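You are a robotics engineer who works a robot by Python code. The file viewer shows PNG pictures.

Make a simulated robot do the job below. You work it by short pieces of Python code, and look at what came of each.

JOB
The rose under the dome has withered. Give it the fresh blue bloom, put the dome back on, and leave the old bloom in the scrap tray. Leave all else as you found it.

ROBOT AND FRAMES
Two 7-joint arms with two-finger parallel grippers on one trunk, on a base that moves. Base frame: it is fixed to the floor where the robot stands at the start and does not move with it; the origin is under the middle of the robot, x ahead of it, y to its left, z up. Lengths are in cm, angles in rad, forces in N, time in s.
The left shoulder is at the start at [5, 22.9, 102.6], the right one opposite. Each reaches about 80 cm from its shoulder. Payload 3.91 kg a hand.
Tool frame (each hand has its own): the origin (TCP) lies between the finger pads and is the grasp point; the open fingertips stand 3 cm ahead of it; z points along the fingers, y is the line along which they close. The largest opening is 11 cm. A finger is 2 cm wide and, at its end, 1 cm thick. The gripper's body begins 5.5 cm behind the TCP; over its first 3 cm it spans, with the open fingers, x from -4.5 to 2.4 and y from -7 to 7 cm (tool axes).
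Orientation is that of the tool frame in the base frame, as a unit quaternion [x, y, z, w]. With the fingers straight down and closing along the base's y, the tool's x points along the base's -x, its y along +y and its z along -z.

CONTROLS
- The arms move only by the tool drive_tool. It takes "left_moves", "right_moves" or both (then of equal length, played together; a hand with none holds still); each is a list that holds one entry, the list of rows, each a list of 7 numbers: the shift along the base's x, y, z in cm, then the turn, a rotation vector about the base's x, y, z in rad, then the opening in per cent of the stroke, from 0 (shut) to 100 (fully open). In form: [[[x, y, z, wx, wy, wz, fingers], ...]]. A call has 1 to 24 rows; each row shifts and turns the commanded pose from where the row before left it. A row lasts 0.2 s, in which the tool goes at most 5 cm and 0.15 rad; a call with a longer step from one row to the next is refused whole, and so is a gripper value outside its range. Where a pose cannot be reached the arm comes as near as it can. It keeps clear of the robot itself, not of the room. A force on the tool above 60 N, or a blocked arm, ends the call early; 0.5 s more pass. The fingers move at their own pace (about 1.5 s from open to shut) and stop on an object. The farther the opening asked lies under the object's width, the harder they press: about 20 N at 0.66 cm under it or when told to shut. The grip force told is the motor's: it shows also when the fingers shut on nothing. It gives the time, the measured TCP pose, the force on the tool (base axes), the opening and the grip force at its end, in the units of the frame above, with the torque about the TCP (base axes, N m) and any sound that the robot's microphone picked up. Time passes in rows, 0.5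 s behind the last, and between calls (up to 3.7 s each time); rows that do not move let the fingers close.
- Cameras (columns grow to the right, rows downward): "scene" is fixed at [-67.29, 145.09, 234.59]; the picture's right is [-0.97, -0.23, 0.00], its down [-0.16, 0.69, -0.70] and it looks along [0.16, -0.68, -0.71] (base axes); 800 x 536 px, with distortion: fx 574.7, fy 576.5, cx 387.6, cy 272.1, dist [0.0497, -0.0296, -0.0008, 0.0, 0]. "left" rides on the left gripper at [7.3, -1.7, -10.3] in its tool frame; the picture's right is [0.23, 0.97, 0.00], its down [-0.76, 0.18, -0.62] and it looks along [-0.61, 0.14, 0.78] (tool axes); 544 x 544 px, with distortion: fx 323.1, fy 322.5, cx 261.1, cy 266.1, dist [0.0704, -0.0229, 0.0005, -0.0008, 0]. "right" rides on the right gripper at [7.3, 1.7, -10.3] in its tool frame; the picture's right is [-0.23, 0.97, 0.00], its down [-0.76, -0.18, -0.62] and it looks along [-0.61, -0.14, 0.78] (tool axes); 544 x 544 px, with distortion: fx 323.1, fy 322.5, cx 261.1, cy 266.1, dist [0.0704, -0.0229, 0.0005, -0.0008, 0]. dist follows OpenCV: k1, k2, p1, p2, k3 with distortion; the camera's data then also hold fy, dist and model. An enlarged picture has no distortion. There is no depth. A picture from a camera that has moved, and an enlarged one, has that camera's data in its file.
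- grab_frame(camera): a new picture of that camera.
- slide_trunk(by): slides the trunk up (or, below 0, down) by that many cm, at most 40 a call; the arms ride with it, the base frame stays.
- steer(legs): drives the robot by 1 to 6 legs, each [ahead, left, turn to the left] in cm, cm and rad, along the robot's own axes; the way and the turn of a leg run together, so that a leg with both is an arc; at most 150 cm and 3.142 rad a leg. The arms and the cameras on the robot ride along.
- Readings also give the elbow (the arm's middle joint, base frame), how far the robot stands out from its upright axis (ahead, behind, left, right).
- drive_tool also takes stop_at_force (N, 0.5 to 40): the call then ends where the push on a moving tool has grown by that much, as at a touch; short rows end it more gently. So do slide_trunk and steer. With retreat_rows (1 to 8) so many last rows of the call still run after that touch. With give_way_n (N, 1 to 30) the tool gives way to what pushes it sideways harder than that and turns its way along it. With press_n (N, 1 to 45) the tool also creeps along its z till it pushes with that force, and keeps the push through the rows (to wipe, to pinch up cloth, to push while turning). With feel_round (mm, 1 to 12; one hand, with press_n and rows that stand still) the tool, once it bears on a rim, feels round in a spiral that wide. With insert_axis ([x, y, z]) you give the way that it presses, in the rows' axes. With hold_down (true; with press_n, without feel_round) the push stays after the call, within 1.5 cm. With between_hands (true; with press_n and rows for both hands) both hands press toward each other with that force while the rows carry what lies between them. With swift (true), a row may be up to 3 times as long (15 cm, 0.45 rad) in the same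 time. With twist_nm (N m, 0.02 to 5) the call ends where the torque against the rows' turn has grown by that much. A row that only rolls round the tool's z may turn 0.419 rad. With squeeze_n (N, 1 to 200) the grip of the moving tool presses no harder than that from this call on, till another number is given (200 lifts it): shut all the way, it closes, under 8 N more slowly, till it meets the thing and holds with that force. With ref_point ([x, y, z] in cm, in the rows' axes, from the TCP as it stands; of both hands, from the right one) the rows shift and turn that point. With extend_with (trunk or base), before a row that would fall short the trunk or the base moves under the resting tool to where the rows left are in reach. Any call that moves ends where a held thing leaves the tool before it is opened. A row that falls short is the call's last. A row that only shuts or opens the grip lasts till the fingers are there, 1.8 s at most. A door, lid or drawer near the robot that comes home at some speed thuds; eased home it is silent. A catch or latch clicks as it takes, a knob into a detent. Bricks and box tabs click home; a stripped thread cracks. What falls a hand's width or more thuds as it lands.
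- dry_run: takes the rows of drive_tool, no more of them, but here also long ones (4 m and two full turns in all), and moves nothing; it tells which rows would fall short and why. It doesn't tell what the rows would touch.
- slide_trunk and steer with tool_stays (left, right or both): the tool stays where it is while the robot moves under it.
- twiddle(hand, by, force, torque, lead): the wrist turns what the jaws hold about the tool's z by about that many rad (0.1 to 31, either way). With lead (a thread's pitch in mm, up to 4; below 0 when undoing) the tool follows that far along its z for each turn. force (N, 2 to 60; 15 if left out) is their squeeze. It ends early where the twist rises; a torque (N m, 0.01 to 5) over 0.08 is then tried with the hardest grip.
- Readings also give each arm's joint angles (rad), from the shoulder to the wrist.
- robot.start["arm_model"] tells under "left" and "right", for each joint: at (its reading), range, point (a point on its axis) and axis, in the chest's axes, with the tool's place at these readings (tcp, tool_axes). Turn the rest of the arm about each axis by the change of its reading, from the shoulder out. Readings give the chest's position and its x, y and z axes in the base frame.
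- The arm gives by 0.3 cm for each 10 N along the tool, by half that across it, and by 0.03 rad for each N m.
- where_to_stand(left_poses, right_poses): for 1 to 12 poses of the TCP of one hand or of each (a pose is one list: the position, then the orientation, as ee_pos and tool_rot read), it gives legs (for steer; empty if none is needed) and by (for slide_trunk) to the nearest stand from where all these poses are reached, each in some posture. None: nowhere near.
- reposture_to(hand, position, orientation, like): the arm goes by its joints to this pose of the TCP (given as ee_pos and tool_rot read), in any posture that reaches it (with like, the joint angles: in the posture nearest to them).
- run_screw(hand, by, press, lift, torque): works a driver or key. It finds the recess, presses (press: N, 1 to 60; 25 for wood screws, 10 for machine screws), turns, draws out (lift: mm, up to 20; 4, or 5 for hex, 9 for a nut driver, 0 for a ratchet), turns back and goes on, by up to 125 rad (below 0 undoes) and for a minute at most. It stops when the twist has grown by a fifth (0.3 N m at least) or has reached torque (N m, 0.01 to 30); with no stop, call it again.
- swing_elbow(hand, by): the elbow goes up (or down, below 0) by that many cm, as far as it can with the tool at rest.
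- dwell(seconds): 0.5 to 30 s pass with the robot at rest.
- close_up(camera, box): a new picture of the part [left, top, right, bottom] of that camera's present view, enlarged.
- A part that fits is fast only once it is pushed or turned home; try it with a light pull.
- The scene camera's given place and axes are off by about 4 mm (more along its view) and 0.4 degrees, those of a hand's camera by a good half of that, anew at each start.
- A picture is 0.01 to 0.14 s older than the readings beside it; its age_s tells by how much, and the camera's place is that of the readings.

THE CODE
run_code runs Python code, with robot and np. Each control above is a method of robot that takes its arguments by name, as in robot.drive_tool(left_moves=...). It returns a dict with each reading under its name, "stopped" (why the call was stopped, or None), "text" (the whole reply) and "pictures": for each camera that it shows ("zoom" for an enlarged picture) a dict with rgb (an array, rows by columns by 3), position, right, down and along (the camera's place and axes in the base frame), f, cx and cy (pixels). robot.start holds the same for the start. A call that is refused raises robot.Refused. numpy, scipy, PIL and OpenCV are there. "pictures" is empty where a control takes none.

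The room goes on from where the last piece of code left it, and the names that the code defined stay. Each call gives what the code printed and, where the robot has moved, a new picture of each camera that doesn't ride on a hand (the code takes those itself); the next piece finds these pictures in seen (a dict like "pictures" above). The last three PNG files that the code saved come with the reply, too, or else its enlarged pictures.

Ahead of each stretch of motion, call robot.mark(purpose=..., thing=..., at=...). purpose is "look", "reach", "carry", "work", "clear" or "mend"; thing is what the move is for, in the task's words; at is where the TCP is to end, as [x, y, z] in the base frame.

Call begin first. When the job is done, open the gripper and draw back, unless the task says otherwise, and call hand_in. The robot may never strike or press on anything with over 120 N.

Request:
begin()

```text
The code runs in /workdir/runs/start0.
clock: 0.0
left_ee_pos: [40.42, 10.5, 104.25]
left_tool_rot: [0.0, 1.0, 0.0, -0.001]
left_contact_force: [-0.3, 0.1, 0.1]
left_torque: [-0.01, 0.0, -0.01]
left_grip_width: 10.98
left_grip_force: 0.0
left_joint angles: [1.84, 0.51, -1.236, 1.723, -1.243, 1.981, -1.819]
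left_elbow: [31.7, 36.23, 110.66]
right_ee_pos: [39.65, -19.84, 112.08]
right_tool_rot: [0.0, 1.0, 0.0, 0.0]
right_contact_force: [0.5, 0.2, -0.4]
right_torque: [0.01, 0.0, 0.0]
right_grip_width: 11.0
right_grip_force: 0.0
right_joint angles: [2.215, 0.724, -1.508, 1.62, -1.023, 2.011, -2.107]
right_elbow: [24.55, -41.85, 117.87]
trunk travel left (down, up): [-24.6, 25.7]
robot x, y, heading: [-0.11, 0.32, 0.001]
stands out: [44.9, 29.5, 43.1, 48.3]
chest position: [-0.06, 0.01, 102.64]
chest axes: [[1.0, 0.0, 0.0], [0.0, 1.0, 0.0], [0.0, 0.0, 1.0]]
at 0 s; pictures: scene
```

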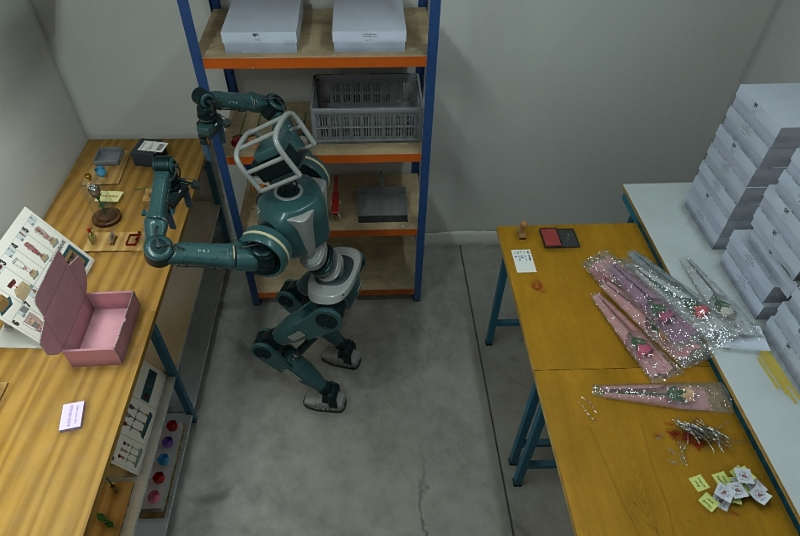

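```python
from PIL import Image
import cv2, json
def save(p,name,scale=1):
    im=Image.fromarray(p['rgb'])
    if scale!=1: im=im.resize((int(im.width*scale),int(im.height*scale)),Image.LANCZOS)
    im.save(name)
print(robot.start.keys())
r=robot.close_up(camera='scene',box=[50,130,190,270]); save(r['pictures']['zoom'],'z1.png')
print({k:v for k,v in r['pictures']['zoom'].items() if k!='rgb'}, r['pictures']['zoom']['rgb'].shape)
Z1=r['pictures']['zoom']
r=robot.grab_frame(camera='left'); L0=r['pictures']['left']; save(L0,'l.png',1.5)
r=robot.grab_frame(camera='right'); R0=r['pictures']['right']; save(R0,'r.png',1.5)
print({k:v for k,v in R0.items() if k!='rgb'})
print(robot.start['arm_model'])
```

```text
dict_keys(['stopped', 'text', 'clock', 'left_ee_pos', 'left_tool_rot', 'left_contact_force', 'left_torque', 'left_grip_width', 'left_grip_force', 'left_joint angles', 'left_elbow', 'right_ee_pos', 'right_tool_rot', 'right_contact_force', 'right_torque', 'right_grip_width', 'right_grip_force', 'right_joint angles', 'right_elbow', 'trunk travel left (down, up)', 'robot x, y, heading', 'stands out', 'chest position', 'chest axes', 'pictures', 'arm_model'])
{'position': array([-67.29, 145.09, 234.59]), 'right': array([-0.9728, -0.2316,  0.    ]), 'down': array([-0.1649,  0.6926, -0.7022]), 'along': array([ 0.1626, -0.6831, -0.712 ]), 'f': 2229.8, 'cx': 1426.5, 'cy': 544.8, 'age_s': 0.098} (538, 800, 3)
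{'position': array([ 32.31, -18.24, 122.52]), 'right': array([ 2.266e-01,  9.739e-01, -1.000e-04]), 'down': array([ 0.7626, -0.1774,  0.622 ]), 'along': array([ 0.6058, -0.141 , -0.783 ]), 'f': 323.1, 'cx': 261.1, 'cy': 266.1, 'fy': 322.5, 'dist': array([ 0.0704, -0.0229,  0.0005, -0.0008,  0.    ]), 'model': 'radial', 'age_s': 0.034}
{'left': {'at': [1.8394, 0.50946, -1.23517, 1.72212, -1.24285, 1.98182, -1.81793], 'range': [[-1.15192, 2.96706], [-0.40143, 2.56563], [-2.56563, 2.56563], [0.03491, 2.51327], [-2.86234, 2.86234], [-2.00713, 2.00713], [-3.00197, 3.00197]], 'point': [[5.0, 16.46, 0.0], [5.0, 22.9, 0.0], [12.83, 27.44, 2.15], [31.81, 36.37, 8.06], [35.74, 28.56, 12.49], [40.35, 10.43, 20.65], [40.35, 10.43, 15.15]], 'axis': [[0.0, -1.0, 0.0], [-0.2654, 0.0, 0.9641], [-0.8417, -0.4877, -0.2317], [0.4054, -0.2875, -0.8677], [-0.2256, 0.8884, -0.3998], [0.9692, 0.2462, 0.0001], [-0.0002, 0.0003, 1.0]], 'slides': [False, False, False, False, False, False, False], 'tcp': [40.35, 10.43, 1.65], 'tool_axes': [[-1.0, -0.0016, -0.0002], [-0.0016, 1.0, -0.0003], [0.0002, -0.0003, -1.0]]}, 'right': {'at': [2.21535, 0.72466, -1.50796, 1.61932, -1.02329, 2.00992, -2.10591], 'range': [[-1.15192, 2.96706], [-0.40143, 2.56563], [-2.56563, 2.56563], [0.03491, 2.51327], [-2.86234, 2.86234], [-2.00713, 2.00713], [-3.00197, 3.00197]], 'point': [[5.0, -16.46, 0.0], [5.0, -22.9, 0.0], [10.57, -29.06, 4.18], [24.54, -41.95, 14.84], [30.21, -35.73, 19.86], [39.63, -19.85, 28.54], [39.63, -19.85, 23.04]], 'axis': [[0.0, -1.0, 0.0], [0.6008, 0.0, -0.7994], [0.5986, -0.6628, 0.4499], [-0.6328, -0.047, 0.7729], [0.4615, 0.7786, 0.4252], [-0.8602, 0.5099, 0.0001], [0.0, 0.0001, -1.0]], 'slides': [False, False, False, False, False, False, False], 'tcp': [39.63, -19.85, 9.54], 'tool_axes':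 [[-1.0, 0.0, 0.0], [0.0, 1.0, 0.0001], [0.0, 0.0001, -1.0]]}}
at 0 s; pictures: z1.png, l.png, r.png
```

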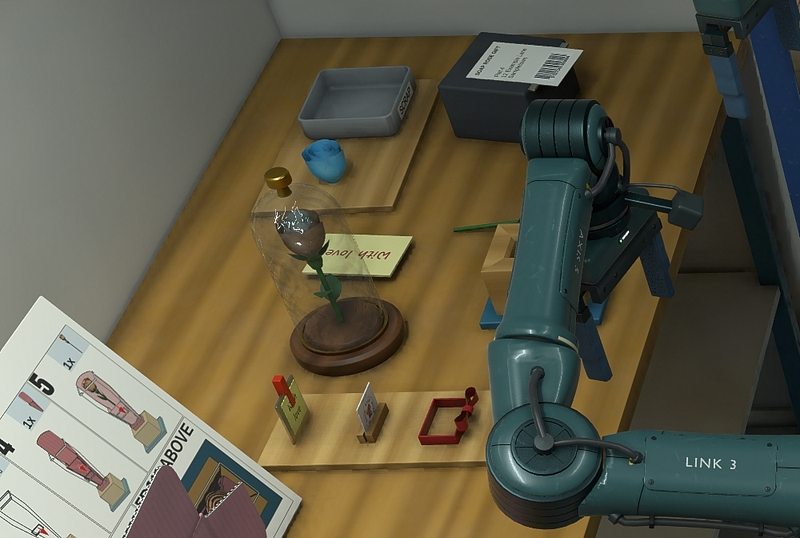

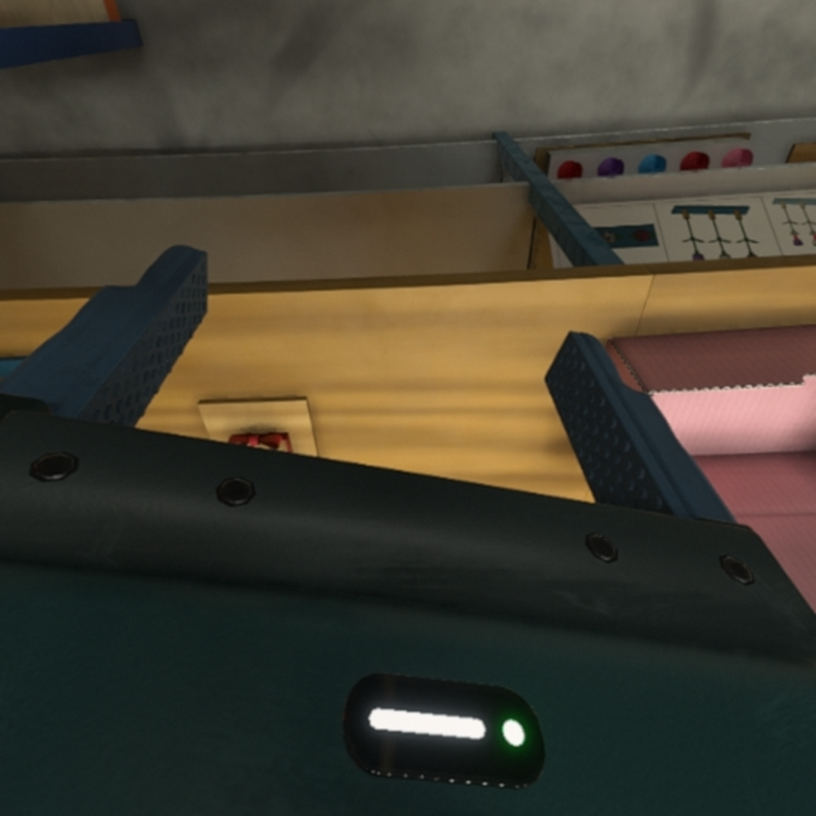

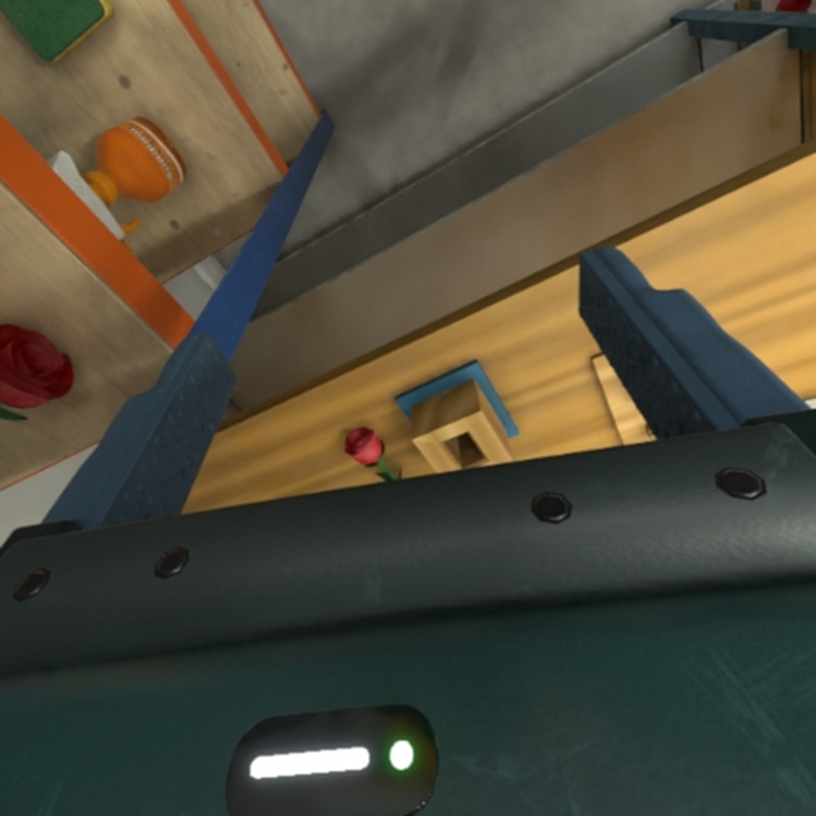

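```python
def zoom(cam,box,name):
    r=robot.close_up(camera=cam,box=box); p=r['pictures']['zoom']; save(p,name); 
    print(name,p['rgb'].shape,p['f'],p['cx'],p['cy']); return p
Z2=zoom('scene',[70,172,140,236],'z2.png')
Z3=zoom('scene',[80,138,150,186],'z3.png')
Z4=zoom('scene',[0,100,270,380],'z4.png')
S=robot.start['pictures']['scene']; print({k:v for k,v in S.items() if k!='rgb'})
```

```text
z2.png (538, 800, 3) 4877.0 2771.9 837.9
z3.png (538, 800, 3) 6483.0 3440.6 1491.9
z4.png (538, 800, 3) 1112.6 791.2 329.9
{'position': array([-67.29, 145.09, 234.59]), 'right': array([-0.9728, -0.2316,  0.    ]), 'down': array([-0.1649,  0.6926, -0.7022]), 'along': array([ 0.1626, -0.6831, -0.712 ]), 'f': 574.7, 'cx': 387.6, 'cy': 272.1, 'fy': 576.5, 'dist': array([ 0.0497, -0.0296, -0.0008,  0.    ,  0.    ]), 'model': 'radial', 'age_s': 0.098}
at 0 s; pictures: z2.png, z3.png, z4.png
```

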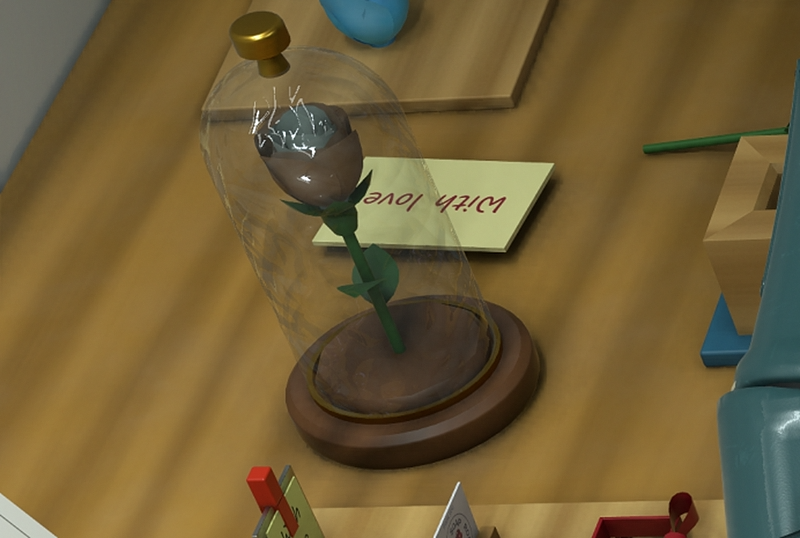

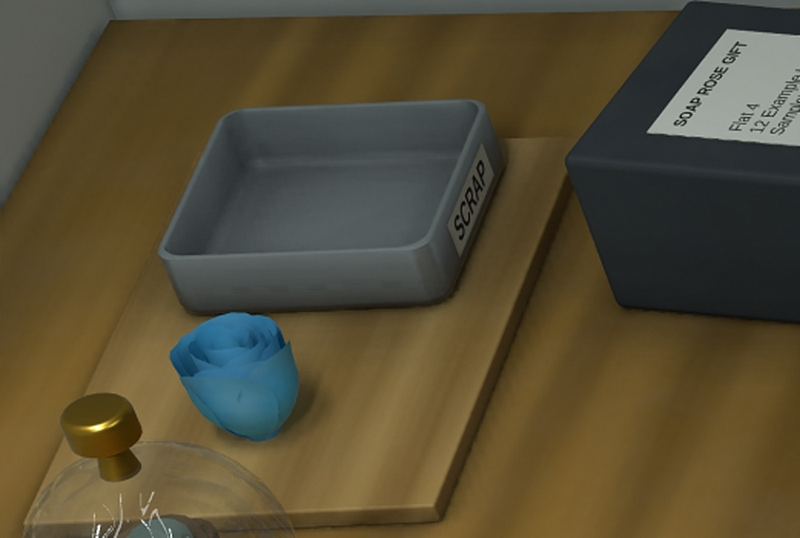

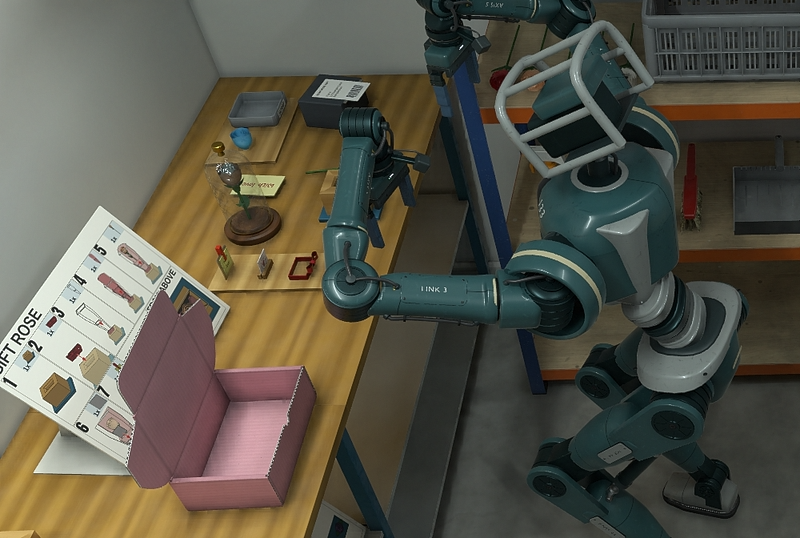

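```python
from scipy.spatial.transform import Rotation as Rot
def ray(p,u,v):
    if 'dist' in p and p.get('dist') is not None:
        K=np.array([[p['f'],0,p['cx']],[0,p.get('fy',p['f']),p['cy']],[0,0,1]])
        x,y=cv2.undistortPoints(np.array([[[u,v]]],float),K,np.array(p['dist']))[0,0]
    else:
        x=(u-p['cx'])/p['f']; y=(v-p['cy'])/p.get('fy',p['f'])
    d=np.array(p['along'])+x*np.array(p['right'])+y*np.array(p['down'])
    return np.array(p['position'],float), d/np.linalg.norm(d)
def onz(p,u,v,z):
    o,d=ray(p,u,v); return o+d*(z-o[2])/d[2]
def proj(p,P):
    P=np.array(P,float)-np.array(p['position'])
    c=np.array([P@p['right'],P@p['down'],P@p['along']])
    if 'dist' in p and p.get('dist') is not None:
        K=np.array([[p['f'],0,p['cx']],[0,p.get('fy',p['f']),p['cy']],[0,0,1]])
        return cv2.projectPoints(c[None],np.zeros(3),np.zeros(3),K,np.array(p['dist']))[0][0,0]
    return np.array([p['cx']+p['f']*c[0]/c[2],p['cy']+p.get('fy',p['f'])*c[1]/c[2]])
def tri(*obs):
    A=np.zeros((3,3));b=np.zeros(3);R=[]
    for p,u,v in obs:
        o,d=ray(p,u,v);M=np.eye(3)-np.outer(d,d);A+=M;b+=M@o;R.append((o,M))
    X=np.linalg.solve(A,b)
    return X,[float(np.linalg.norm(M@(X-o))) for o,M in R]
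np.set_printoptions(precision=2,suppress=True)
ZR=zoom('right',[210,200,440,340],'zr.png')
ZL=zoom('left',[0,170,240,320],'zl.png')
Z5=zoom('scene',[90,170,200,260],'z5.png')
```

```text
zr.png (544, 544, 3) 775.0 122.1 262.7
zl.png (544, 544, 3) 760.9 593.3 321.2
z5.png (538, 800, 3) 3461.2 1847.5 608.4
at 0 s; pictures: zr.png, zl.png, z5.png
```

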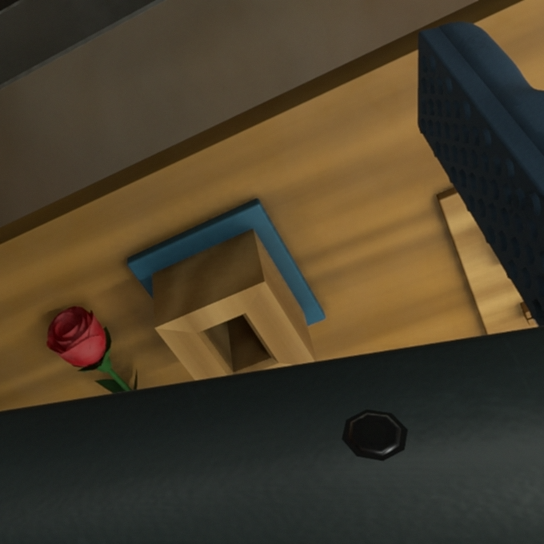

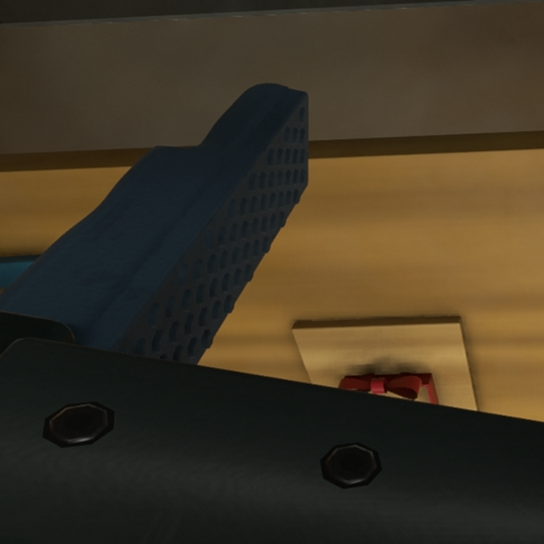

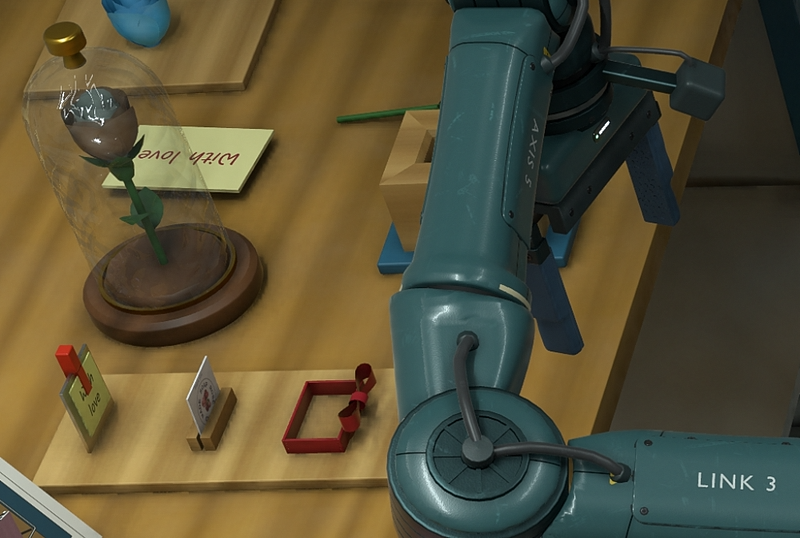

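```python
print(tri((ZR,325,318),(Z5,378,264)))
print(tri((ZR,259,205),(Z5,566,258)))
print(tri((ZR,439,198),(ZL,293,328)))
for zt in (74,75,76,77):
    print(zt,'stem foot',onz(Z2,398,350,zt+2.2),'base ctr',onz(Z2,413,390,zt),'bloom',onz(Z3,258,425,zt+1),'tray',onz(Z3,335,230,zt+1))
```

```text
(array([ 74.9 , -12.32,  79.58]), [0.5390990098600938, 0.5390990098600985])
(array([ 62.75, -15.95,  79.89]), [0.13310653187314672, 0.13310653187314242])
(array([67.57, -3.15, 76.32]), [0.11260233915407705, 0.11260233915406472])
74 stem foot [ 93.78 -12.78  76.2 ] base ctr [ 93.49 -12.32  74.  ] bloom [111.26 -37.76  75.  ] tray [115.99 -51.02  75.  ]
75 stem foot [ 92.76 -11.79  77.2 ] base ctr [ 92.49 -11.34  75.  ] bloom [110.14 -36.62  76.  ] tray [114.84 -49.79  76.  ]
76 stem foot [ 91.75 -10.79  78.2 ] base ctr [ 91.49 -10.36  76.  ] bloom [109.02 -35.47  77.  ] tray [113.69 -48.56  77.  ]
77 stem foot [90.73 -9.79 79.2 ] base ctr [90.48 -9.38 77.  ] bloom [107.9  -34.33  78.  ] tray [112.54 -47.33  78.  ]
at 0 s; pictures: none, as the robot has not moved
```

```python
for y in (16.5,4.5):
    print(proj(Z5,[40.42,y,101.25]),proj(Z5,[41.42,y,101.25]),proj(Z5,[39.42,y,101.25]))
for p in (ZR,ZL,L0): print({k:v for k,v in p.items() if k!='rgb'})
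for z in (75,76,77,78,79,80):
    print(z,'plate',onz(ZR,128,262,z),onz(ZR,259,203,z),onz(ZR,325,318,z),'| scene',onz(Z5,378,264,z),onz(Z5,566,258,z))
for z in (74,75,76,77,78,79):
    print(z,'edge',onz(ZR,0,243,z),onz(ZR,417,50,z),onz(ZL,0,171,z),onz(ZL,543,147,z),'| scene',onz(Z5,592,425,z),onz(Z5,690,125,z))
```

```text
[551.46 380.44] [535.71 377.78] [567.23 383.11]
[648.55 251.43] [633.35 248.97] [663.78 253.89]
{'position': array([ 32.31, -18.24, 122.52]), 'right': array([ 0.23,  0.97, -0.  ]), 'down': array([ 0.76, -0.18,  0.62]), 'along': array([ 0.61, -0.14, -0.78]), 'f': 775.0, 'cx': 122.1, 'cy': 262.7, 'age_s': 0.034}
{'position': array([ 32.92,   8.6 , 114.58]), 'right': array([-0.23,  0.97,  0.  ]), 'down': array([0.76, 0.18, 0.62]), 'along': array([ 0.61,  0.14, -0.78]), 'f': 760.9, 'cx': 593.3, 'cy': 321.2, 'age_s': 0.024}
{'position': array([ 32.92,   8.6 , 114.58]), 'right': array([-0.23,  0.97,  0.  ]), 'down': array([0.76, 0.18, 0.62]), 'along': array([ 0.61,  0.14, -0.78]), 'f': 323.1, 'cx': 261.1, 'cy': 266.1, 'fy': 322.5, 'dist': array([ 0.07, -0.02,  0.  , -0.  ,  0.  ]), 'model': 'radial', 'age_s': 0.024}
75 plate [ 69.11 -26.33  75.  ] [ 65.88 -15.68  75.  ] [ 78.6  -11.72  75.  ] | scene [ 79.85 -17.37  75.  ] [ 67.04 -21.11  75.  ]
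76 plate [ 68.34 -26.16  76.  ] [ 65.18 -15.74  76.  ] [ 77.63 -11.86  76.  ] | scene [ 78.93 -16.35  76.  ] [ 66.2  -20.07  76.  ]
77 plate [ 67.56 -25.99  77.  ] [ 64.47 -15.79  77.  ] [ 76.65 -12.    77.  ] | scene [ 78.   -15.34  77.  ] [ 65.36 -19.03  77.  ]
78 plate [ 66.79 -25.82  78.  ] [ 63.76 -15.85  78.  ] [ 75.68 -12.13  78.  ] | scene [ 77.08 -14.32  78.  ] [ 64.52 -17.99  78.  ]
79 plate [ 66.01 -25.65  79.  ] [ 63.06 -15.9   79.  ] [ 74.7  -12.27  79.  ] | scene [ 76.16 -13.3   79.  ] [ 63.67 -16.95  79.  ]
80 plate [ 65.24 -25.48  80.  ] [ 62.35 -15.95  80.  ] [ 73.73 -12.41  80.  ] | scene [ 75.24 -12.28  80.  ] [ 62.83 -15.91  80.  ]
74 edge [ 65.76 -35.85  74.  ] [56.87 -4.08 74.  ] [ 61.51 -20.55  74.  ] [52.64 10.31 74.  ] | scene [57.46 -6.22 74.  ] [ 66.36 -38.64  74.  ]
75 edge [ 65.07 -35.49  75.  ] [56.36 -4.38 75.  ] [ 60.81 -19.83  75.  ] [52.16 10.26 75.  ] | scene [56.69 -5.28 75.  ] [ 65.53 -37.49  75.  ]
76 edge [ 64.38 -35.12  76.  ] [55.86 -4.67 76.  ] [ 60.1  -19.12  76.  ] [51.67 10.22 76.  ] | scene [55.91 -4.33 76.  ] [ 64.7  -36.35  76.  ]
77 edge [ 63.69 -34.76  77.  ] [55.35 -4.96 77.  ] [ 59.4 -18.4  77. ] [51.18 10.18 77.  ] | scene [55.13 -3.39 77.  ] [ 63.87 -35.2   77.  ]
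78 edge [ 63.  -34.4  78. ] [54.84 -5.25 78.  ] [ 58.69 -17.68  78.  ] [50.7  10.14 78.  ] | scene [54.36 -2.45 78.  ] [ 63.04 -34.06  78.  ]
79 edge [ 62.31 -34.04  79.  ] [54.34 -5.54 79.  ] [ 57.99 -16.96  79.  ] [50.21 10.1  79.  ] | scene [53.58 -1.51 79.  ] [ 62.2  -32.92  79.  ]
at 0 s; pictures: none, as the robot has not moved
```

```python
Z6=zoom('scene',[180,80,270,170],'z6.png')
Z7=zoom('scene',[140,230,400,440],'z7.png')
Z8=zoom('scene',[150,175,215,235],'z8.png')
for y in (-19.84+6,-19.84-6): print(proj(Z6,[39.65,y,109.08]))
for y in (17,16,5,4): print(y,proj(Z8,[41.42,y,101.25]),proj(Z8,[39.42,y,101.25]))
```

```text
z6.png (538, 800, 3) 3467.5 1373.7 1146.6
z7.png (538, 800, 3) 1479.9 700.1 107.9
z8.png (538, 800, 3) 5184.6 2237.7 867.9
[291.13 509.26]
[373.95 403.69]
17 [266.4  530.83] [313.68 538.84]
16 [279.08 514.09] [326.22 522.05]
5 [413.14 337.24] [458.79 344.63]
4 [424.85 321.79] [470.36 329.13]
at 0 s; pictures: z6.png, z7.png, z8.png
```

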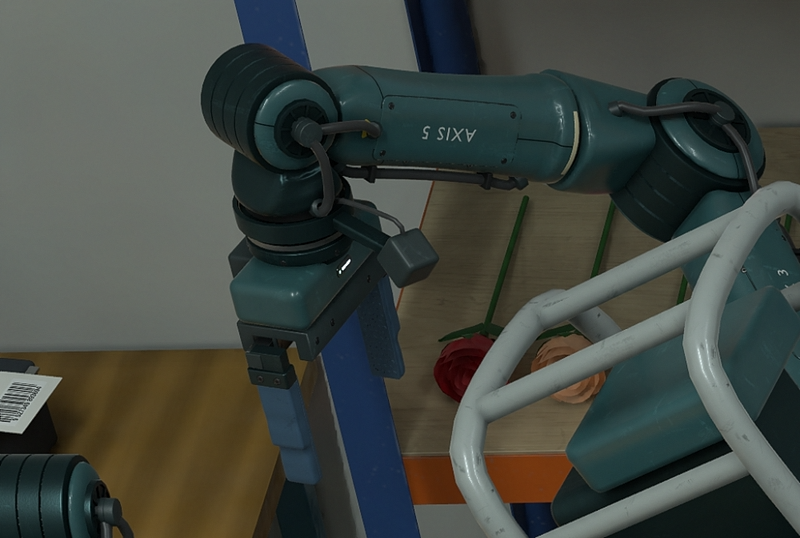

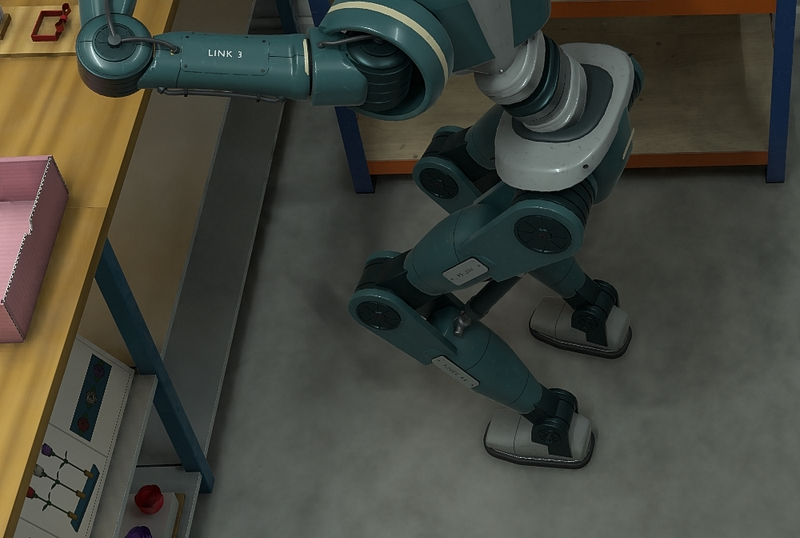

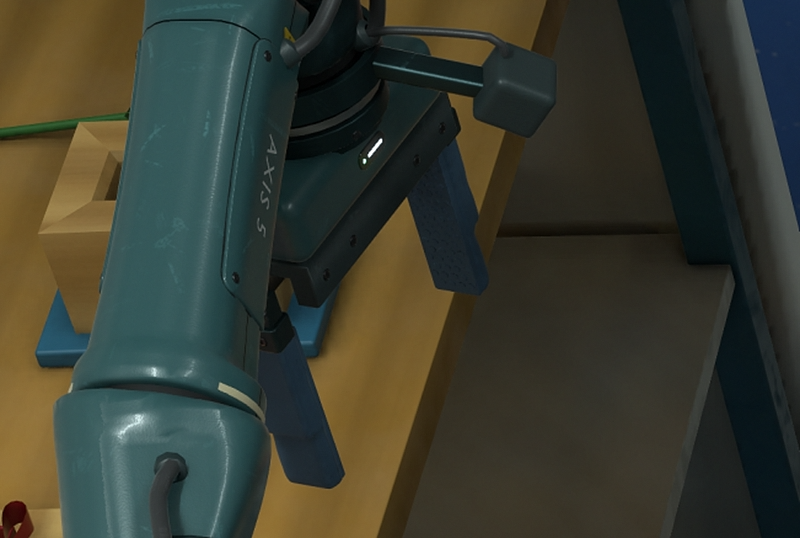

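```python
def fix(p):
    q=dict(p); q['cx']=p['cx']+0.0040*p['f']; q['cy']=p['cy']-0.0092*p['f']; return q
z1,z2,z3,z4,z5,z6,z7,s0=[fix(p) for p in (Z1,Z2,Z3,Z4,Z5,Z6,Z7,S)]
print(tri((ZR,325,318),(z5,378,264)))
print(tri((ZR,259,205),(z5,566,258)))
for z in (75,76,77,78,79):
    print(z,'edge',onz(ZR,0,243,z),onz(ZR,417,50,z),onz(ZL,0,171,z),onz(ZL,543,147,z),'| scene',onz(z5,592,425,z),onz(z5,690,125,z))
a=0.27
def nt(P): return np.array([P[0]*np.cos(a)+P[1]*np.sin(a),-P[0]*np.sin(a)+P[1]*np.cos(a),P[2]])
for z in (75,76,77,78,79):
    print(z,[nt(P) for P in (onz(ZR,0,243,z),onz(ZR,417,50,z),onz(ZL,0,171,z),onz(ZL,543,147,z),onz(z5,592,425,z),onz(z5,690,125,z))])
print('rack foot',onz(z7,356,193,0),onz(z7,375,193,0),onz(z7,767,182,0), nt(onz(z7,356,193,0)),nt(onz(z7,767,182,0)))
print('rack foot R',onz(R0,333/1.5,122/1.5,0),'L',onz(L0,142/1.5,45/1.5,0))
print('table leg',onz(z7,207,492,0),nt(onz(z7,207,492,0)),onz(L0,500/1.5,133/1.5,0))
```

```text
(array([ 77.02, -11.97,  76.87]), [0.17189299698477395, 0.1718929969847685])
(array([ 64.77, -15.8 ,  76.82]), [0.0028851244191567802, 0.0028851244191234046])
75 edge [ 65.07 -35.49  75.  ] [56.36 -4.38 75.  ] [ 60.81 -19.83  75.  ] [52.16 10.26 75.  ] | scene [56.07 -2.14 75.  ] [ 64.76 -33.71  75.  ]
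76 edge [ 64.38 -35.12  76.  ] [55.86 -4.67 76.  ] [ 60.1  -19.12  76.  ] [51.67 10.22 76.  ] | scene [55.29 -1.22 76.  ] [ 63.93 -32.59  76.  ]
77 edge [ 63.69 -34.76  77.  ] [55.35 -4.96 77.  ] [ 59.4 -18.4  77. ] [51.18 10.18 77.  ] | scene [54.52 -0.3  77.  ] [ 63.1  -31.47  77.  ]
78 edge [ 63.  -34.4  78. ] [54.84 -5.25 78.  ] [ 58.69 -17.68  78.  ] [50.7  10.14 78.  ] | scene [53.75  0.63 78.  ] [ 62.28 -30.35  78.  ]
79 edge [ 62.31 -34.04  79.  ] [54.34 -5.54 79.  ] [ 57.99 -16.96  79.  ] [50.21 10.1  79.  ] | scene [52.97  1.55 79.  ] [ 61.45 -29.23  79.  ]
75 [array([ 53.25, -51.56,  75.  ]), array([ 53.15, -19.25,  75.  ]), array([ 53.31, -35.33,  75.  ]), array([53.  , -4.02, 75.  ]), array([ 53.46, -17.02,  75.  ]), array([ 53.42, -49.77,  75.  ])]
76 [array([ 52.68, -51.02,  76.  ]), array([ 52.59, -19.4 ,  76.  ]), array([ 52.82, -34.45,  76.  ]), array([52.52, -3.93, 76.  ]), array([ 52.97, -15.92,  76.  ]), array([ 52.92, -48.47,  76.  ])]
77 [array([ 52.11, -50.49,  77.  ]), array([ 52.02, -19.54,  77.  ]), array([ 52.34, -33.57,  77.  ]), array([52.05, -3.84, 77.  ]), array([ 52.47, -14.83,  77.  ]), array([ 52.42, -47.16,  77.  ])]
78 [array([ 51.55, -49.96,  78.  ]), array([ 51.46, -19.69,  78.  ]), array([ 51.85, -32.69,  78.  ]), array([51.57, -3.75, 78.  ]), array([ 51.97, -13.73,  78.  ]), array([ 51.93, -45.86,  78.  ])]
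79 [array([ 50.98, -49.42,  79.  ]), array([ 50.89, -19.83,  79.  ]), array([ 51.36, -31.81,  79.  ]), array([51.09, -3.66, 79.  ]), array([ 51.47, -12.64,  79.  ]), array([ 51.43, -44.56,  79.  ])]
rack foot [ 50.7  -34.87   0.  ] [ 46.84 -35.79   0.  ] [-32.2  -57.74   0.  ] [ 39.57 -47.13   0.  ] [-46.43 -47.06   0.  ]
rack foot R [ 48.61 -35.19   0.  ] L [ 50.41 -34.91   0.  ]
table leg [48.95 35.99  0.  ] [56.78 21.63  0.  ] [48.03 35.35  0.  ]
at 0 s; pictures: none, as the robot has not moved
```

```python
ZT=75.8
def ellipse_fit(p,pts,z):
    P=np.array([onz(p,u,v,z)[:2] for u,v in pts])
    A=np.c_[2*P,np.ones(len(P))]; s=np.linalg.lstsq(A,(P**2).sum(1),rcond=None)[0]
    c=s[:2]; r=np.sqrt(s[2]+c@c); return c,r,np.abs(np.linalg.norm(P-c,axis=1)-r).max()
def zat(p,u,v,xy):
    o,d=ray(p,u,v); s=((np.array(xy)-o[:2])@d[:2])/(d[:2]@d[:2]); P=o+s*d; return P
print('base bottom',ellipse_fit(z2,[(289,415),(310,447),(350,465),(400,468),(450,459),(500,433),(530,400),(540,370)],ZT))
for h in (1.8,2.2,2.6):
    print('ring',h,ellipse_fit(z2,[(308,382),(325,410),(375,421),(430,411),(480,382),(501,345),(485,312),(325,340)],ZT+h), onz(z2,398,350,ZT+h))
c=onz(z2,398,350,ZT+2.2)[:2]
for nme,(u,v) in dict(knobtop=(257,25),knobbot=(263,45),neck=(274,70),bloomtop=(302,125),bloombot=(334,203),calyxbot=(345,232)).items(): print(nme,zat(z2,u,v,c))
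print('dome nt',nt([*c,0]))
b=onz(z3,258,428,ZT+1.0); print('blue',b,nt(b),zat(z3,230,345,b[:2]))
print('tray rim',[nt(onz(z3,u,v,ZT+4.2)) for u,v in [(158,255),(228,108),(483,98),(425,248)]])
print('tray foot',[nt(onz(z3,u,v,ZT+1)) for u,v in [(182,313),(447,303)]])
print('board',[nt(onz(z3,u,v,ZT+1)) for u,v in [(24,522),(437,508),(575,138)]])
print('black box',[nt(onz(z1,u,v,ZT)) for u,v in [(456,137),(520,141)]],zat(z1,439,86,onz(z1,456,137,ZT)[:2]))
print('black box top',[nt(onz(z1,u,v,ZT+7.5)) for u,v in [(439,86),(481,32),(565,40)]])
print('card',[nt(onz(z2,u,v,ZT+.5)) for u,v in [(313,243),(506,250),(554,163),(365,157)]])
print('strip',[nt(onz(z5,u,v,ZT+.6)) for u,v in [(30,486),(385,478),(90,374),(390,369)]],nt(onz(ZL,461,322,ZT+.6)),nt(onz(ZL,293,328,ZT+.6)))
print('plate',[nt(onz(ZR,u,v,76.8)) for u,v in [(128,262),(259,203),(325,318)]])
print('block top',tri((ZR,266,283),(ZR,266,283))[0] if 0 else zat(ZR,266,283,onz(ZR,252,231,76.8)[:2]))
print('red rose',nt(onz(ZR,78,336,ZT+2)),nt(onz(z5,337,119,ZT+.3)))
print('table back',[nt(onz(z1,u,v,ZT)) for u,v in [(281,39),(108,338),(700,33)]])
print('pink box',[nt(onz(z4,u,v,ZT)) for u,v in [(187,510),(283,506),(316,398)]], zat(z4,273,479,onz(z4,283,506,ZT)[:2]))
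ft=onz(z7,365,193,0)[:2]
print('shelves',[zat(s0,u,v,ft) for u,v in [(254,296),(240,232),(222,160),(199,63)]])
```

```text
base bottom (array([90.37, -7.2 ]), np.float64(5.860951314884006), np.float64(0.19805648106856388))
ring 1.8 (array([90.62, -7.48]), np.float64(4.611991937261384), np.float64(0.10980558278026109)) [91.34 -8.06 77.6 ]
ring 2.2 (array([90.21, -7.09]), np.float64(4.600240890857258), np.float64(0.10952580551129198)) [90.94 -7.67 78.  ]
ring 2.6 (array([89.81, -6.7 ]), np.float64(4.588489844455737), np.float64(0.10924602824524676)) [90.53 -7.28 78.4 ]
knobtop [90.74 -7.87 97.66]
knobbot [90.83 -7.78 96.56]
neck [90.84 -7.77 95.11]
bloomtop [90.76 -7.86 91.83]
bloombot [90.85 -7.76 87.18]
calyxbot [90.91 -7.69 85.44]
dome nt [ 85.6  -31.65   0.  ]
blue [107.86 -31.68  76.8 ] [ 95.5 -59.3  76.8] [107.67 -31.87  80.77]
tray rim [array([100.75, -66.88,  80.  ]), array([101.21, -77.45,  80.  ]), array([ 90.74, -77.81,  80.  ]), array([ 90.01, -66.98,  80.  ])]
tray foot [array([101.08, -67.36,  76.8 ]), array([ 90.37, -67.67,  76.8 ])]
board [array([102.86, -53.38,  76.8 ]), array([ 86.75, -53.7 ,  76.8 ]), array([ 88.39, -79.52,  76.8 ])]
black box [array([ 83.91, -68.61,  75.8 ]), array([ 75.98, -67.5 ,  75.8 ])] [ 98.99 -43.9   83.03]
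black box top [array([ 83.5 , -68.31,  83.3 ]), array([ 81.56, -79.71,  83.3 ]), array([ 70.92, -77.58,  83.3 ])]
card [array([ 93.77, -42.43,  76.3 ]), array([ 83.72, -41.5 ,  76.3 ]), array([ 83.31, -48.66,  76.3 ]), array([ 93.33, -49.53,  76.3 ])]
strip [array([ 88.47, -10.88,  76.4 ]), array([ 65.29, -10.8 ,  76.4 ]), array([ 88.07, -21.87,  76.4 ]), array([ 67.78, -21.64,  76.4 ])] [ 64.29 -10.12  76.4 ] [ 64.37 -21.05  76.4 ]
plate [array([ 58.32, -43.14,  76.8 ]), array([ 58.06, -32.44,  76.8 ]), array([ 70.87, -32.03,  76.8 ])]
block top [ 66.94 -16.42  82.76]
red rose [ 62.34 -49.84  77.8 ] [ 79.11 -50.    76.1 ]
table back [array([111.93, -90.79,  75.8 ]), array([111.72, -32.46,  75.8 ]), array([ 58.88, -90.24,  75.8 ])]
pink box [array([74.15, 43.32, 75.8 ]), array([57.93, 43.08, 75.8 ]), array([58.75, 18.63, 75.8 ])] [43.91 56.43 82.97]
shelves [array([ 49.2 , -35.1 ,   7.65]), array([ 48.38, -35.62,  52.45]), array([ 48.33, -35.65,  92.91]), array([ 47.85, -35.96, 135.14])]
at 0 s; pictures: none, as the robot has not moved
```

```python
def W(n,t,z): return np.array([n*np.cos(a)-t*np.sin(a),n*np.sin(a)+t*np.cos(a),z])
R_DOWN=Rot.from_quat([0,1,0,0])
def ori(yaw,pitch):  # yaw: base-frame heading of the approach; pitch: lean of fingers forward from straight down
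    return Rot.from_rotvec([0,0,yaw])*Rot.from_rotvec([0,-pitch,0])*R_DOWN
def pose(P,R): return [float(x) for x in list(P)+list(R.as_quat())]
print(ori(0,0.5).as_matrix())
def stand_nt(r):
    x,y,h=-0.11,0.32,0.001
    for l in r.get('legs') or []:
        ah,le,tu=l
        if abs(tu)<1e-6: dx,dy=ah,le
        else:
            s=np.sin(tu)/tu;c=(1-np.cos(tu))/tu; dx=s*ah-c*le; dy=c*ah+s*le
        x+=np.cos(h)*dx-np.sin(h)*dy; y+=np.sin(h)*dx+np.cos(h)*dy; h+=tu
    return nt([x,y,h-a])
for p in (0,0.3,0.5,0.8):
    rp=[pose(W(85.3,-31.3,90),ori(a,p)),pose(W(95.5,-59.3,80),ori(a-0.4,p)),pose(W(95,-72,82),ori(a-0.55,p))]
    lp=[pose(W(85.3,-31.3,97),ori(a-0.6,1.1)),pose(W(85.3,-31.3,114),ori(a-0.6,1.1))]
    for kw in (dict(right_poses=rp),dict(right_poses=rp,left_poses=lp),dict(left_poses=rp)):
        try:
            r=robot.where_to_stand(**kw); print(p,list(kw),r['text'],stand_nt(r))
        except Exception as e: print(p,list(kw),'ERR',e)
r=robot.dry_run(right_moves=[[[5,10,0,0,-0.5,0,100]]]); print(r)
```

```text
[[-0.88  0.    0.48]
 [ 0.    1.    0.  ]
 [-0.48  0.   -0.88]]
0 ['right_poses'] legs: None
by: None [-0.02  0.34 -0.27]
0 ['right_poses', 'left_poses'] legs: None
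by: None [-0.02  0.34 -0.27]
0 ['left_poses'] legs: None
by: None [-0.02  0.34 -0.27]
0.3 ['right_poses'] legs: None
by: None [-0.02  0.34 -0.27]
0.3 ['right_poses', 'left_poses'] legs: None
by: None [-0.02  0.34 -0.27]
0.3 ['left_poses'] legs: None
by: None [-0.02  0.34 -0.27]
0.5 ['right_poses'] legs: None
by: None [-0.02  0.34 -0.27]
0.5 ['right_poses', 'left_poses'] legs: None
by: None [-0.02  0.34 -0.27]
0.5 ['left_poses'] legs: None
by: None [-0.02  0.34 -0.27]
0.8 ['right_poses'] legs: None
by: None [-0.02  0.34 -0.27]
0.8 ['right_poses', 'left_poses'] legs: None
by: None [-0.02  0.34 -0.27]
0.8 ['left_poses'] legs: None
by: None [-0.02  0.34 -0.27]
{'stopped': None, 'text': 'every row is in reach', 'every row is in reach': '', 'pictures': {}}
at 0 s; pictures: scene
```

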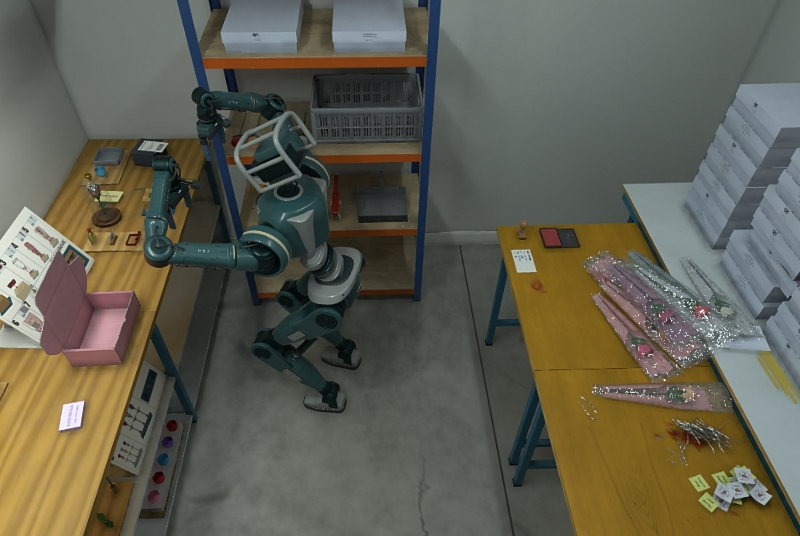

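```python
import time
t0=time.time()
for nm,P,yw in (('dome',W(85.3,-31.3,90),0),('blue',W(95.5,-59.3,80),-0.4),('tray',W(95,-72,83),-0.55)):
  for p in (0,0.5,0.9,1.3):
    for h in ('right','left'):
        y=yw if h=='right' else yw-0.4
        r=robot.where_to_stand(**{h+'_poses':[pose(P,ori(a+y,p))]}); print(nm,p,h,r['legs'],r['by'],stand_nt(r) if r['legs'] is not None else '',round(time.time()-t0))
```

```text
dome 0 right [[22.5, 0.0, 0.0], [0.0, 0.0, 1.047]] 0.0 [21.67 -5.64  0.78] 0
dome 0 left [[22.5, 0.0, 0.0], [0.0, 0.0, -1.047]] 0.0 [21.67 -5.64 -1.32] 1
dome 0.5 right [[22.5, 7.5, 0.0], [0.0, 0.0, 0.262]] 0.0 [23.66  1.59 -0.01] 1
dome 0.5 left [[22.5, -7.5, 0.0], [0.0, 0.0, -0.524]] 0.0 [ 19.68 -12.87  -0.79] 1
dome 0.9 right [[22.5, 7.5, 0.0]] 0.0 [23.66  1.59 -0.27] 2
dome 0.9 left [[22.5, -7.5, 0.0], [0.0, 0.0, -0.262]] 0.0 [ 19.68 -12.87  -0.53] 2
dome 1.3 right [[22.5, 0.0, 0.0]] 0.0 [21.67 -5.64 -0.27] 3
dome 1.3 left [[22.5, 0.0, 0.0], [0.0, 0.0, -0.262]] 0.0 [21.67 -5.64 -0.53] 3
blue 0 right None None  3
blue 0 left None None  4
blue 0.5 right [[22.5, -7.5, 0.0], [0.0, 0.0, 1.047]] 0.0 [ 19.68 -12.87   0.78] 4
blue 0.5 left [[22.5, -7.5, 0.0], [0.0, 0.0, -1.571]] 0.0 [ 19.68 -12.87  -1.84] 4
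blue 0.9 right [[22.5, -7.5, 0.0], [0.0, 0.0, 1.047]] -10.0 [ 19.68 -12.87   0.78] 4
blue 0.9 left [[22.5, -7.5, 0.0], [0.0, 0.0, -1.571]] -10.0 [ 19.68 -12.87  -1.84] 5
blue 1.3 right [[22.5, -7.5, 0.0], [0.0, 0.0, 1.047]] -10.0 [ 19.68 -12.87   0.78] 5
blue 1.3 left [[22.5, -7.5, 0.0], [0.0, 0.0, -1.571]] -10.0 [ 19.68 -12.87  -1.84] 5
tray 0 right None None  5
tray 0 left None None  5
tray 0.5 right None None  6
tray 0.5 left None None  6
tray 0.9 right [[22.5, -7.5, 0.0], [0.0, 0.0, 1.047]] 0.0 [ 19.68 -12.87   0.78] 6
tray 0.9 left None None  7
tray 1.3 right [[22.5, -7.5, 0.0], [0.0, 0.0, 1.047]] -10.0 [ 19.68 -12.87   0.78] 7
tray 1.3 left [[22.5, -7.5, 0.0], [0.0, 0.0, -1.571]] -10.0 [ 19.68 -12.87  -1.84] 7
at 0 s; pictures: scene
```

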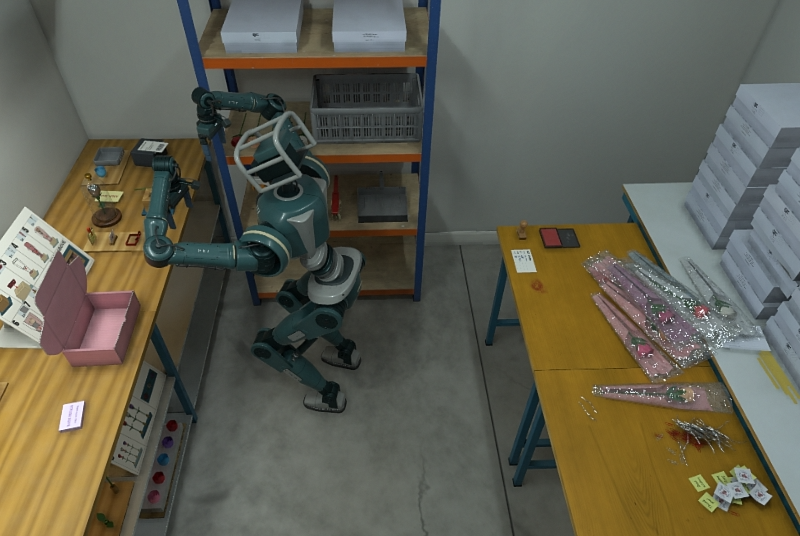

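```python
def ony(p,u,v,y):
    o,d=ray(p,u,v); return o+d*(y-o[1])/d[1]
print('feet',onz(z7,484,445,1),onz(z7,594,455,1),onz(z7,530,322,1),onz(z7,631,345,1),onz(z7,540,467,0),onz(z7,580,352,0))
for y in (14,17,20):
    print(y,'knee',ony(z7,378,313,y),'kneefront',ony(z7,349,305,y),'hip',ony(z7,543,235,y),'ankle',ony(z7,552,437,y),'pelvis',ony(z7,497,170,y),ony(z7,590,172,y))
# lower shelf edges from both hand cams
def plane_line(pA,ptsA,pB,ptsB):
    out=[]
    for z in range(0,76,5):
        out.append((z,[round(nt(onz(pA,u,v,z))[0],1) for u,v in ptsA],[round(nt(onz(pB,u,v,z))[0],1) for u,v in ptsB]))
    return out
for o in plane_line(L0,[(100/1.5,198/1.5),(400/1.5,187/1.5),(100/1.5,153/1.5),(400/1.5,141/1.5)],z7,[(190,250),(215,140),(225,380),(270,160)]): print(o)
Z9=zoom('scene',[120,150,400,430],'z9.png')
```

```text
feet [ 4.37 16.33  1.  ] [-15.44  13.7    1.  ] [  4.76 -11.29   1.  ] [-15.57 -10.65   1.  ] [-6.53 17.7   0.  ] [-6.35 -7.53  0.  ]
14 knee [20.33 14.   32.59] kneefront [25.41 14.   33.23] hip [-11.    14.    62.06] ankle [-7.96 14.    4.64] pelvis [-5.14 14.   75.15] [-19.28  14.    78.41]
17 knee [18.32 17.   37.21] kneefront [23.29 17.   37.84] hip [-12.29  17.    66.01] ankle [-9.32 17.    9.9 ] pelvis [-6.56 17.   78.8 ] [-20.38  17.    81.98]
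20 knee [16.32 20.   41.83] kneefront [21.17 20.   42.44] hip [-13.58  20.    69.96] ankle [-10.68  20.    15.17] pelvis [-7.98 20.   82.45] [-21.48  20.    85.56]
(0, [np.float64(65.9), np.float64(65.3), np.float64(57.0), np.float64(56.3)], [np.float64(71.1), np.float64(72.0), np.float64(58.1), np.float64(59.1)])
(5, [np.float64(64.5), np.float64(63.9), np.float64(56.0), np.float64(55.3)], [np.float64(69.0), np.float64(69.9), np.float64(56.3), np.float64(57.3)])
(10, [np.float64(63.1), np.float64(62.5), np.float64(55.0), np.float64(54.3)], [np.float64(66.9), np.float64(67.8), np.float64(54.5), np.float64(55.5)])
(15, [np.float64(61.7), np.float64(61.2), np.float64(54.0), np.float64(53.4)], [np.float64(64.8), np.float64(65.7), np.float64(52.7), np.float64(53.6)])
(20, [np.float64(60.3), np.float64(59.8), np.float64(53.0), np.float64(52.4)], [np.float64(62.8), np.float64(63.6), np.float64(50.9), np.float64(51.8)])
(25, [np.float64(58.9), np.float64(58.4), np.float64(52.0), np.float64(51.4)], [np.float64(60.7), np.float64(61.5), np.float64(49.1), np.float64(50.0)])
(30, [np.float64(57.5), np.float64(57.1), np.float64(51.0), np.float64(50.5)], [np.float64(58.6), np.float64(59.4), np.float64(47.3), np.float64(48.2)])
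(35, [np.float64(56.1), np.float64(55.7), np.float64(50.0), np.float64(49.5)], [np.float64(56.6), np.float64(57.3), np.float64(45.5), np.float64(46.4)])
(40, [np.float64(54.7), np.float64(54.4), np.float64(49.0), np.float64(48.5)], [np.float64(54.5), np.float64(55.2), np.float64(43.7), np.float64(44.6)])
(45, [np.float64(53.4), np.float64(53.0), np.float64(48.0), np.float64(47.5)], [np.float64(52.4), np.float64(53.1), np.float64(41.9), np.float64(42.7)])
(50, [np.float64(52.0), np.float64(51.6), np.float64(47.0), np.float64(46.6)], [np.float64(50.3), np.float64(51.1), np.float64(40.1), np.float64(40.9)])
(55, [np.float64(50.6), np.float64(50.3), np.float64(46.0), np.float64(45.6)], [np.float64(48.3), np.float64(49.0), np.float64(38.3), np.float64(39.1)])
(60, [np.float64(49.2), np.float64(48.9), np.float64(45.0), np.float64(44.6)], [np.float64(46.2), np.float64(46.9), np.float64(36.5), np.float64(37.3)])
(65, [np.float64(47.8), np.float64(47.5), np.float64(43.9), np.float64(43.7)], [np.float64(44.1), np.float64(44.8), np.float64(34.7), np.float64(35.5)])
(70, [np.float64(46.4), np.float64(46.2), np.float64(42.9), np.float64(42.7)], [np.float64(42.1), np.float64(42.7), np.float64(32.9), np.float64(33.7)])
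(75, [np.float64(45.0), np.float64(44.8), np.float64(41.9), np.float64(41.7)], [np.float64(40.0), np.float64(40.6), np.float64(31.1), np.float64(31.8)])
z9.png (538, 800, 3) 1110.0 644.0 234.4
at 0 s; pictures: z9.png
```

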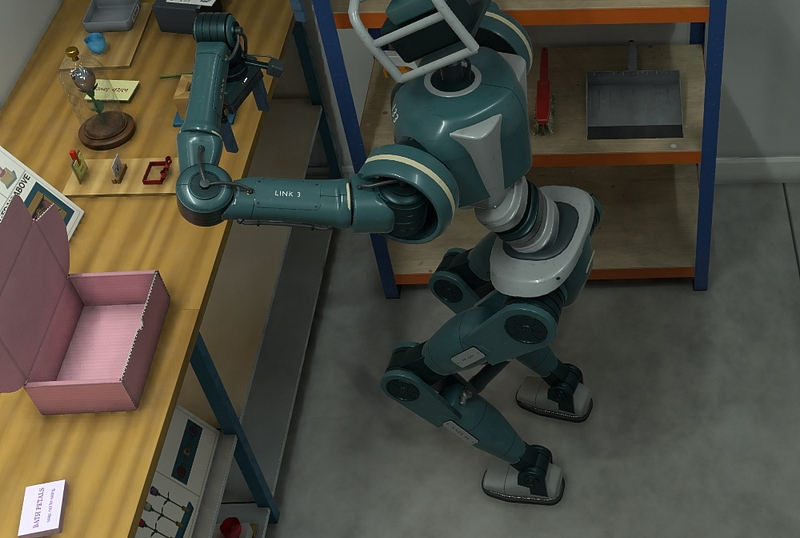

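```python
KNOB=W(85.4,-31.4,97.2)
robot.mark(purpose='reach',thing='dome',at=[float(x) for x in KNOB])
r=robot.steer(legs=[[0,3,0.62]],stop_at_force=15); print(r['text'])
print('elbow nt',nt(r['right_elbow']))
if r['stopped'] is None and nt(r['right_elbow'])[1]>-36:
    r=robot.slide_trunk(by=16); print(r['text'])
last=r
```

```text
clock: 5.6
left_ee_pos: [25.88, 34.76, 104.25]
left_tool_rot: [-0.306, 0.952, 0.001, -0.001]
left_contact_force: [1.0, 0.3, -0.3]
left_torque: [-0.04, 0.0, 0.01]
left_grip_width: 10.98
left_grip_force: 0.0
left_joint angles: [1.84, 0.51, -1.236, 1.723, -1.243, 1.981, -1.819]
left_elbow: [3.77, 51.06, 110.54]
right_ee_pos: [42.97, 9.81, 112.27]
right_tool_rot: [-0.305, 0.952, -0.001, 0.0]
right_contact_force: [-0.3, 1.0, -0.1]
right_torque: [-0.01, 0.03, 0.0]
right_grip_width: 11.0
right_grip_force: 0.0
right_joint angles: [2.215, 0.724, -1.508, 1.62, -1.023, 2.011, -2.107]
right_elbow: [43.56, -16.94, 117.62]
trunk travel left (down, up): [-24.6, 25.7]
robot x, y, heading: [-0.61, 2.95, 0.62]
stands out: [44.9, 29.5, 43.1, 48.3]
chest position: [-0.9, 2.82, 102.66]
chest axes: [[0.8127, 0.5827, 0.0], [-0.5827, 0.8127, -0.0004], [-0.0002, 0.0003, 1.0]]
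elbow nt [ 37.46 -27.95 117.62]
clock: 8.1
left_ee_pos: [25.77, 34.9, 120.09]
left_tool_rot: [-0.307, 0.952, 0.001, -0.001]
left_contact_force: [0.8, -0.7, -0.6]
left_torque: [-0.02, 0.0, -0.01]
left_grip_width: 10.98
left_grip_force: 0.0
left_joint angles: [1.838, 0.511, -1.237, 1.724, -1.244, 1.979, -1.819]
left_elbow: [3.52, 50.76, 126.68]
right_ee_pos: [42.86, 9.77, 127.98]
right_tool_rot: [-0.305, 0.952, -0.001, 0.0]
right_contact_force: [-1.4, 0.8, 0.0]
right_torque: [0.0, 0.0, -0.02]
right_grip_width: 11.0
right_grip_force: 0.1
right_joint angles: [2.213, 0.728, -1.508, 1.625, -1.025, 2.007, -2.103]
right_elbow: [43.6, -17.17, 133.34]
trunk travel left (down, up): [-40.6, 9.7]
robot x, y, heading: [-0.61, 2.95, 0.62]
stands out: [44.9, 29.5, 43.1, 48.4]
chest position: [-0.84, 2.9, 118.63]
chest axes: [[0.8127, 0.5827, -0.0002], [-0.5827, 0.8127, 0.0], [0.0002, 0.0001, 1.0]]
at 8 s; pictures: scene
```

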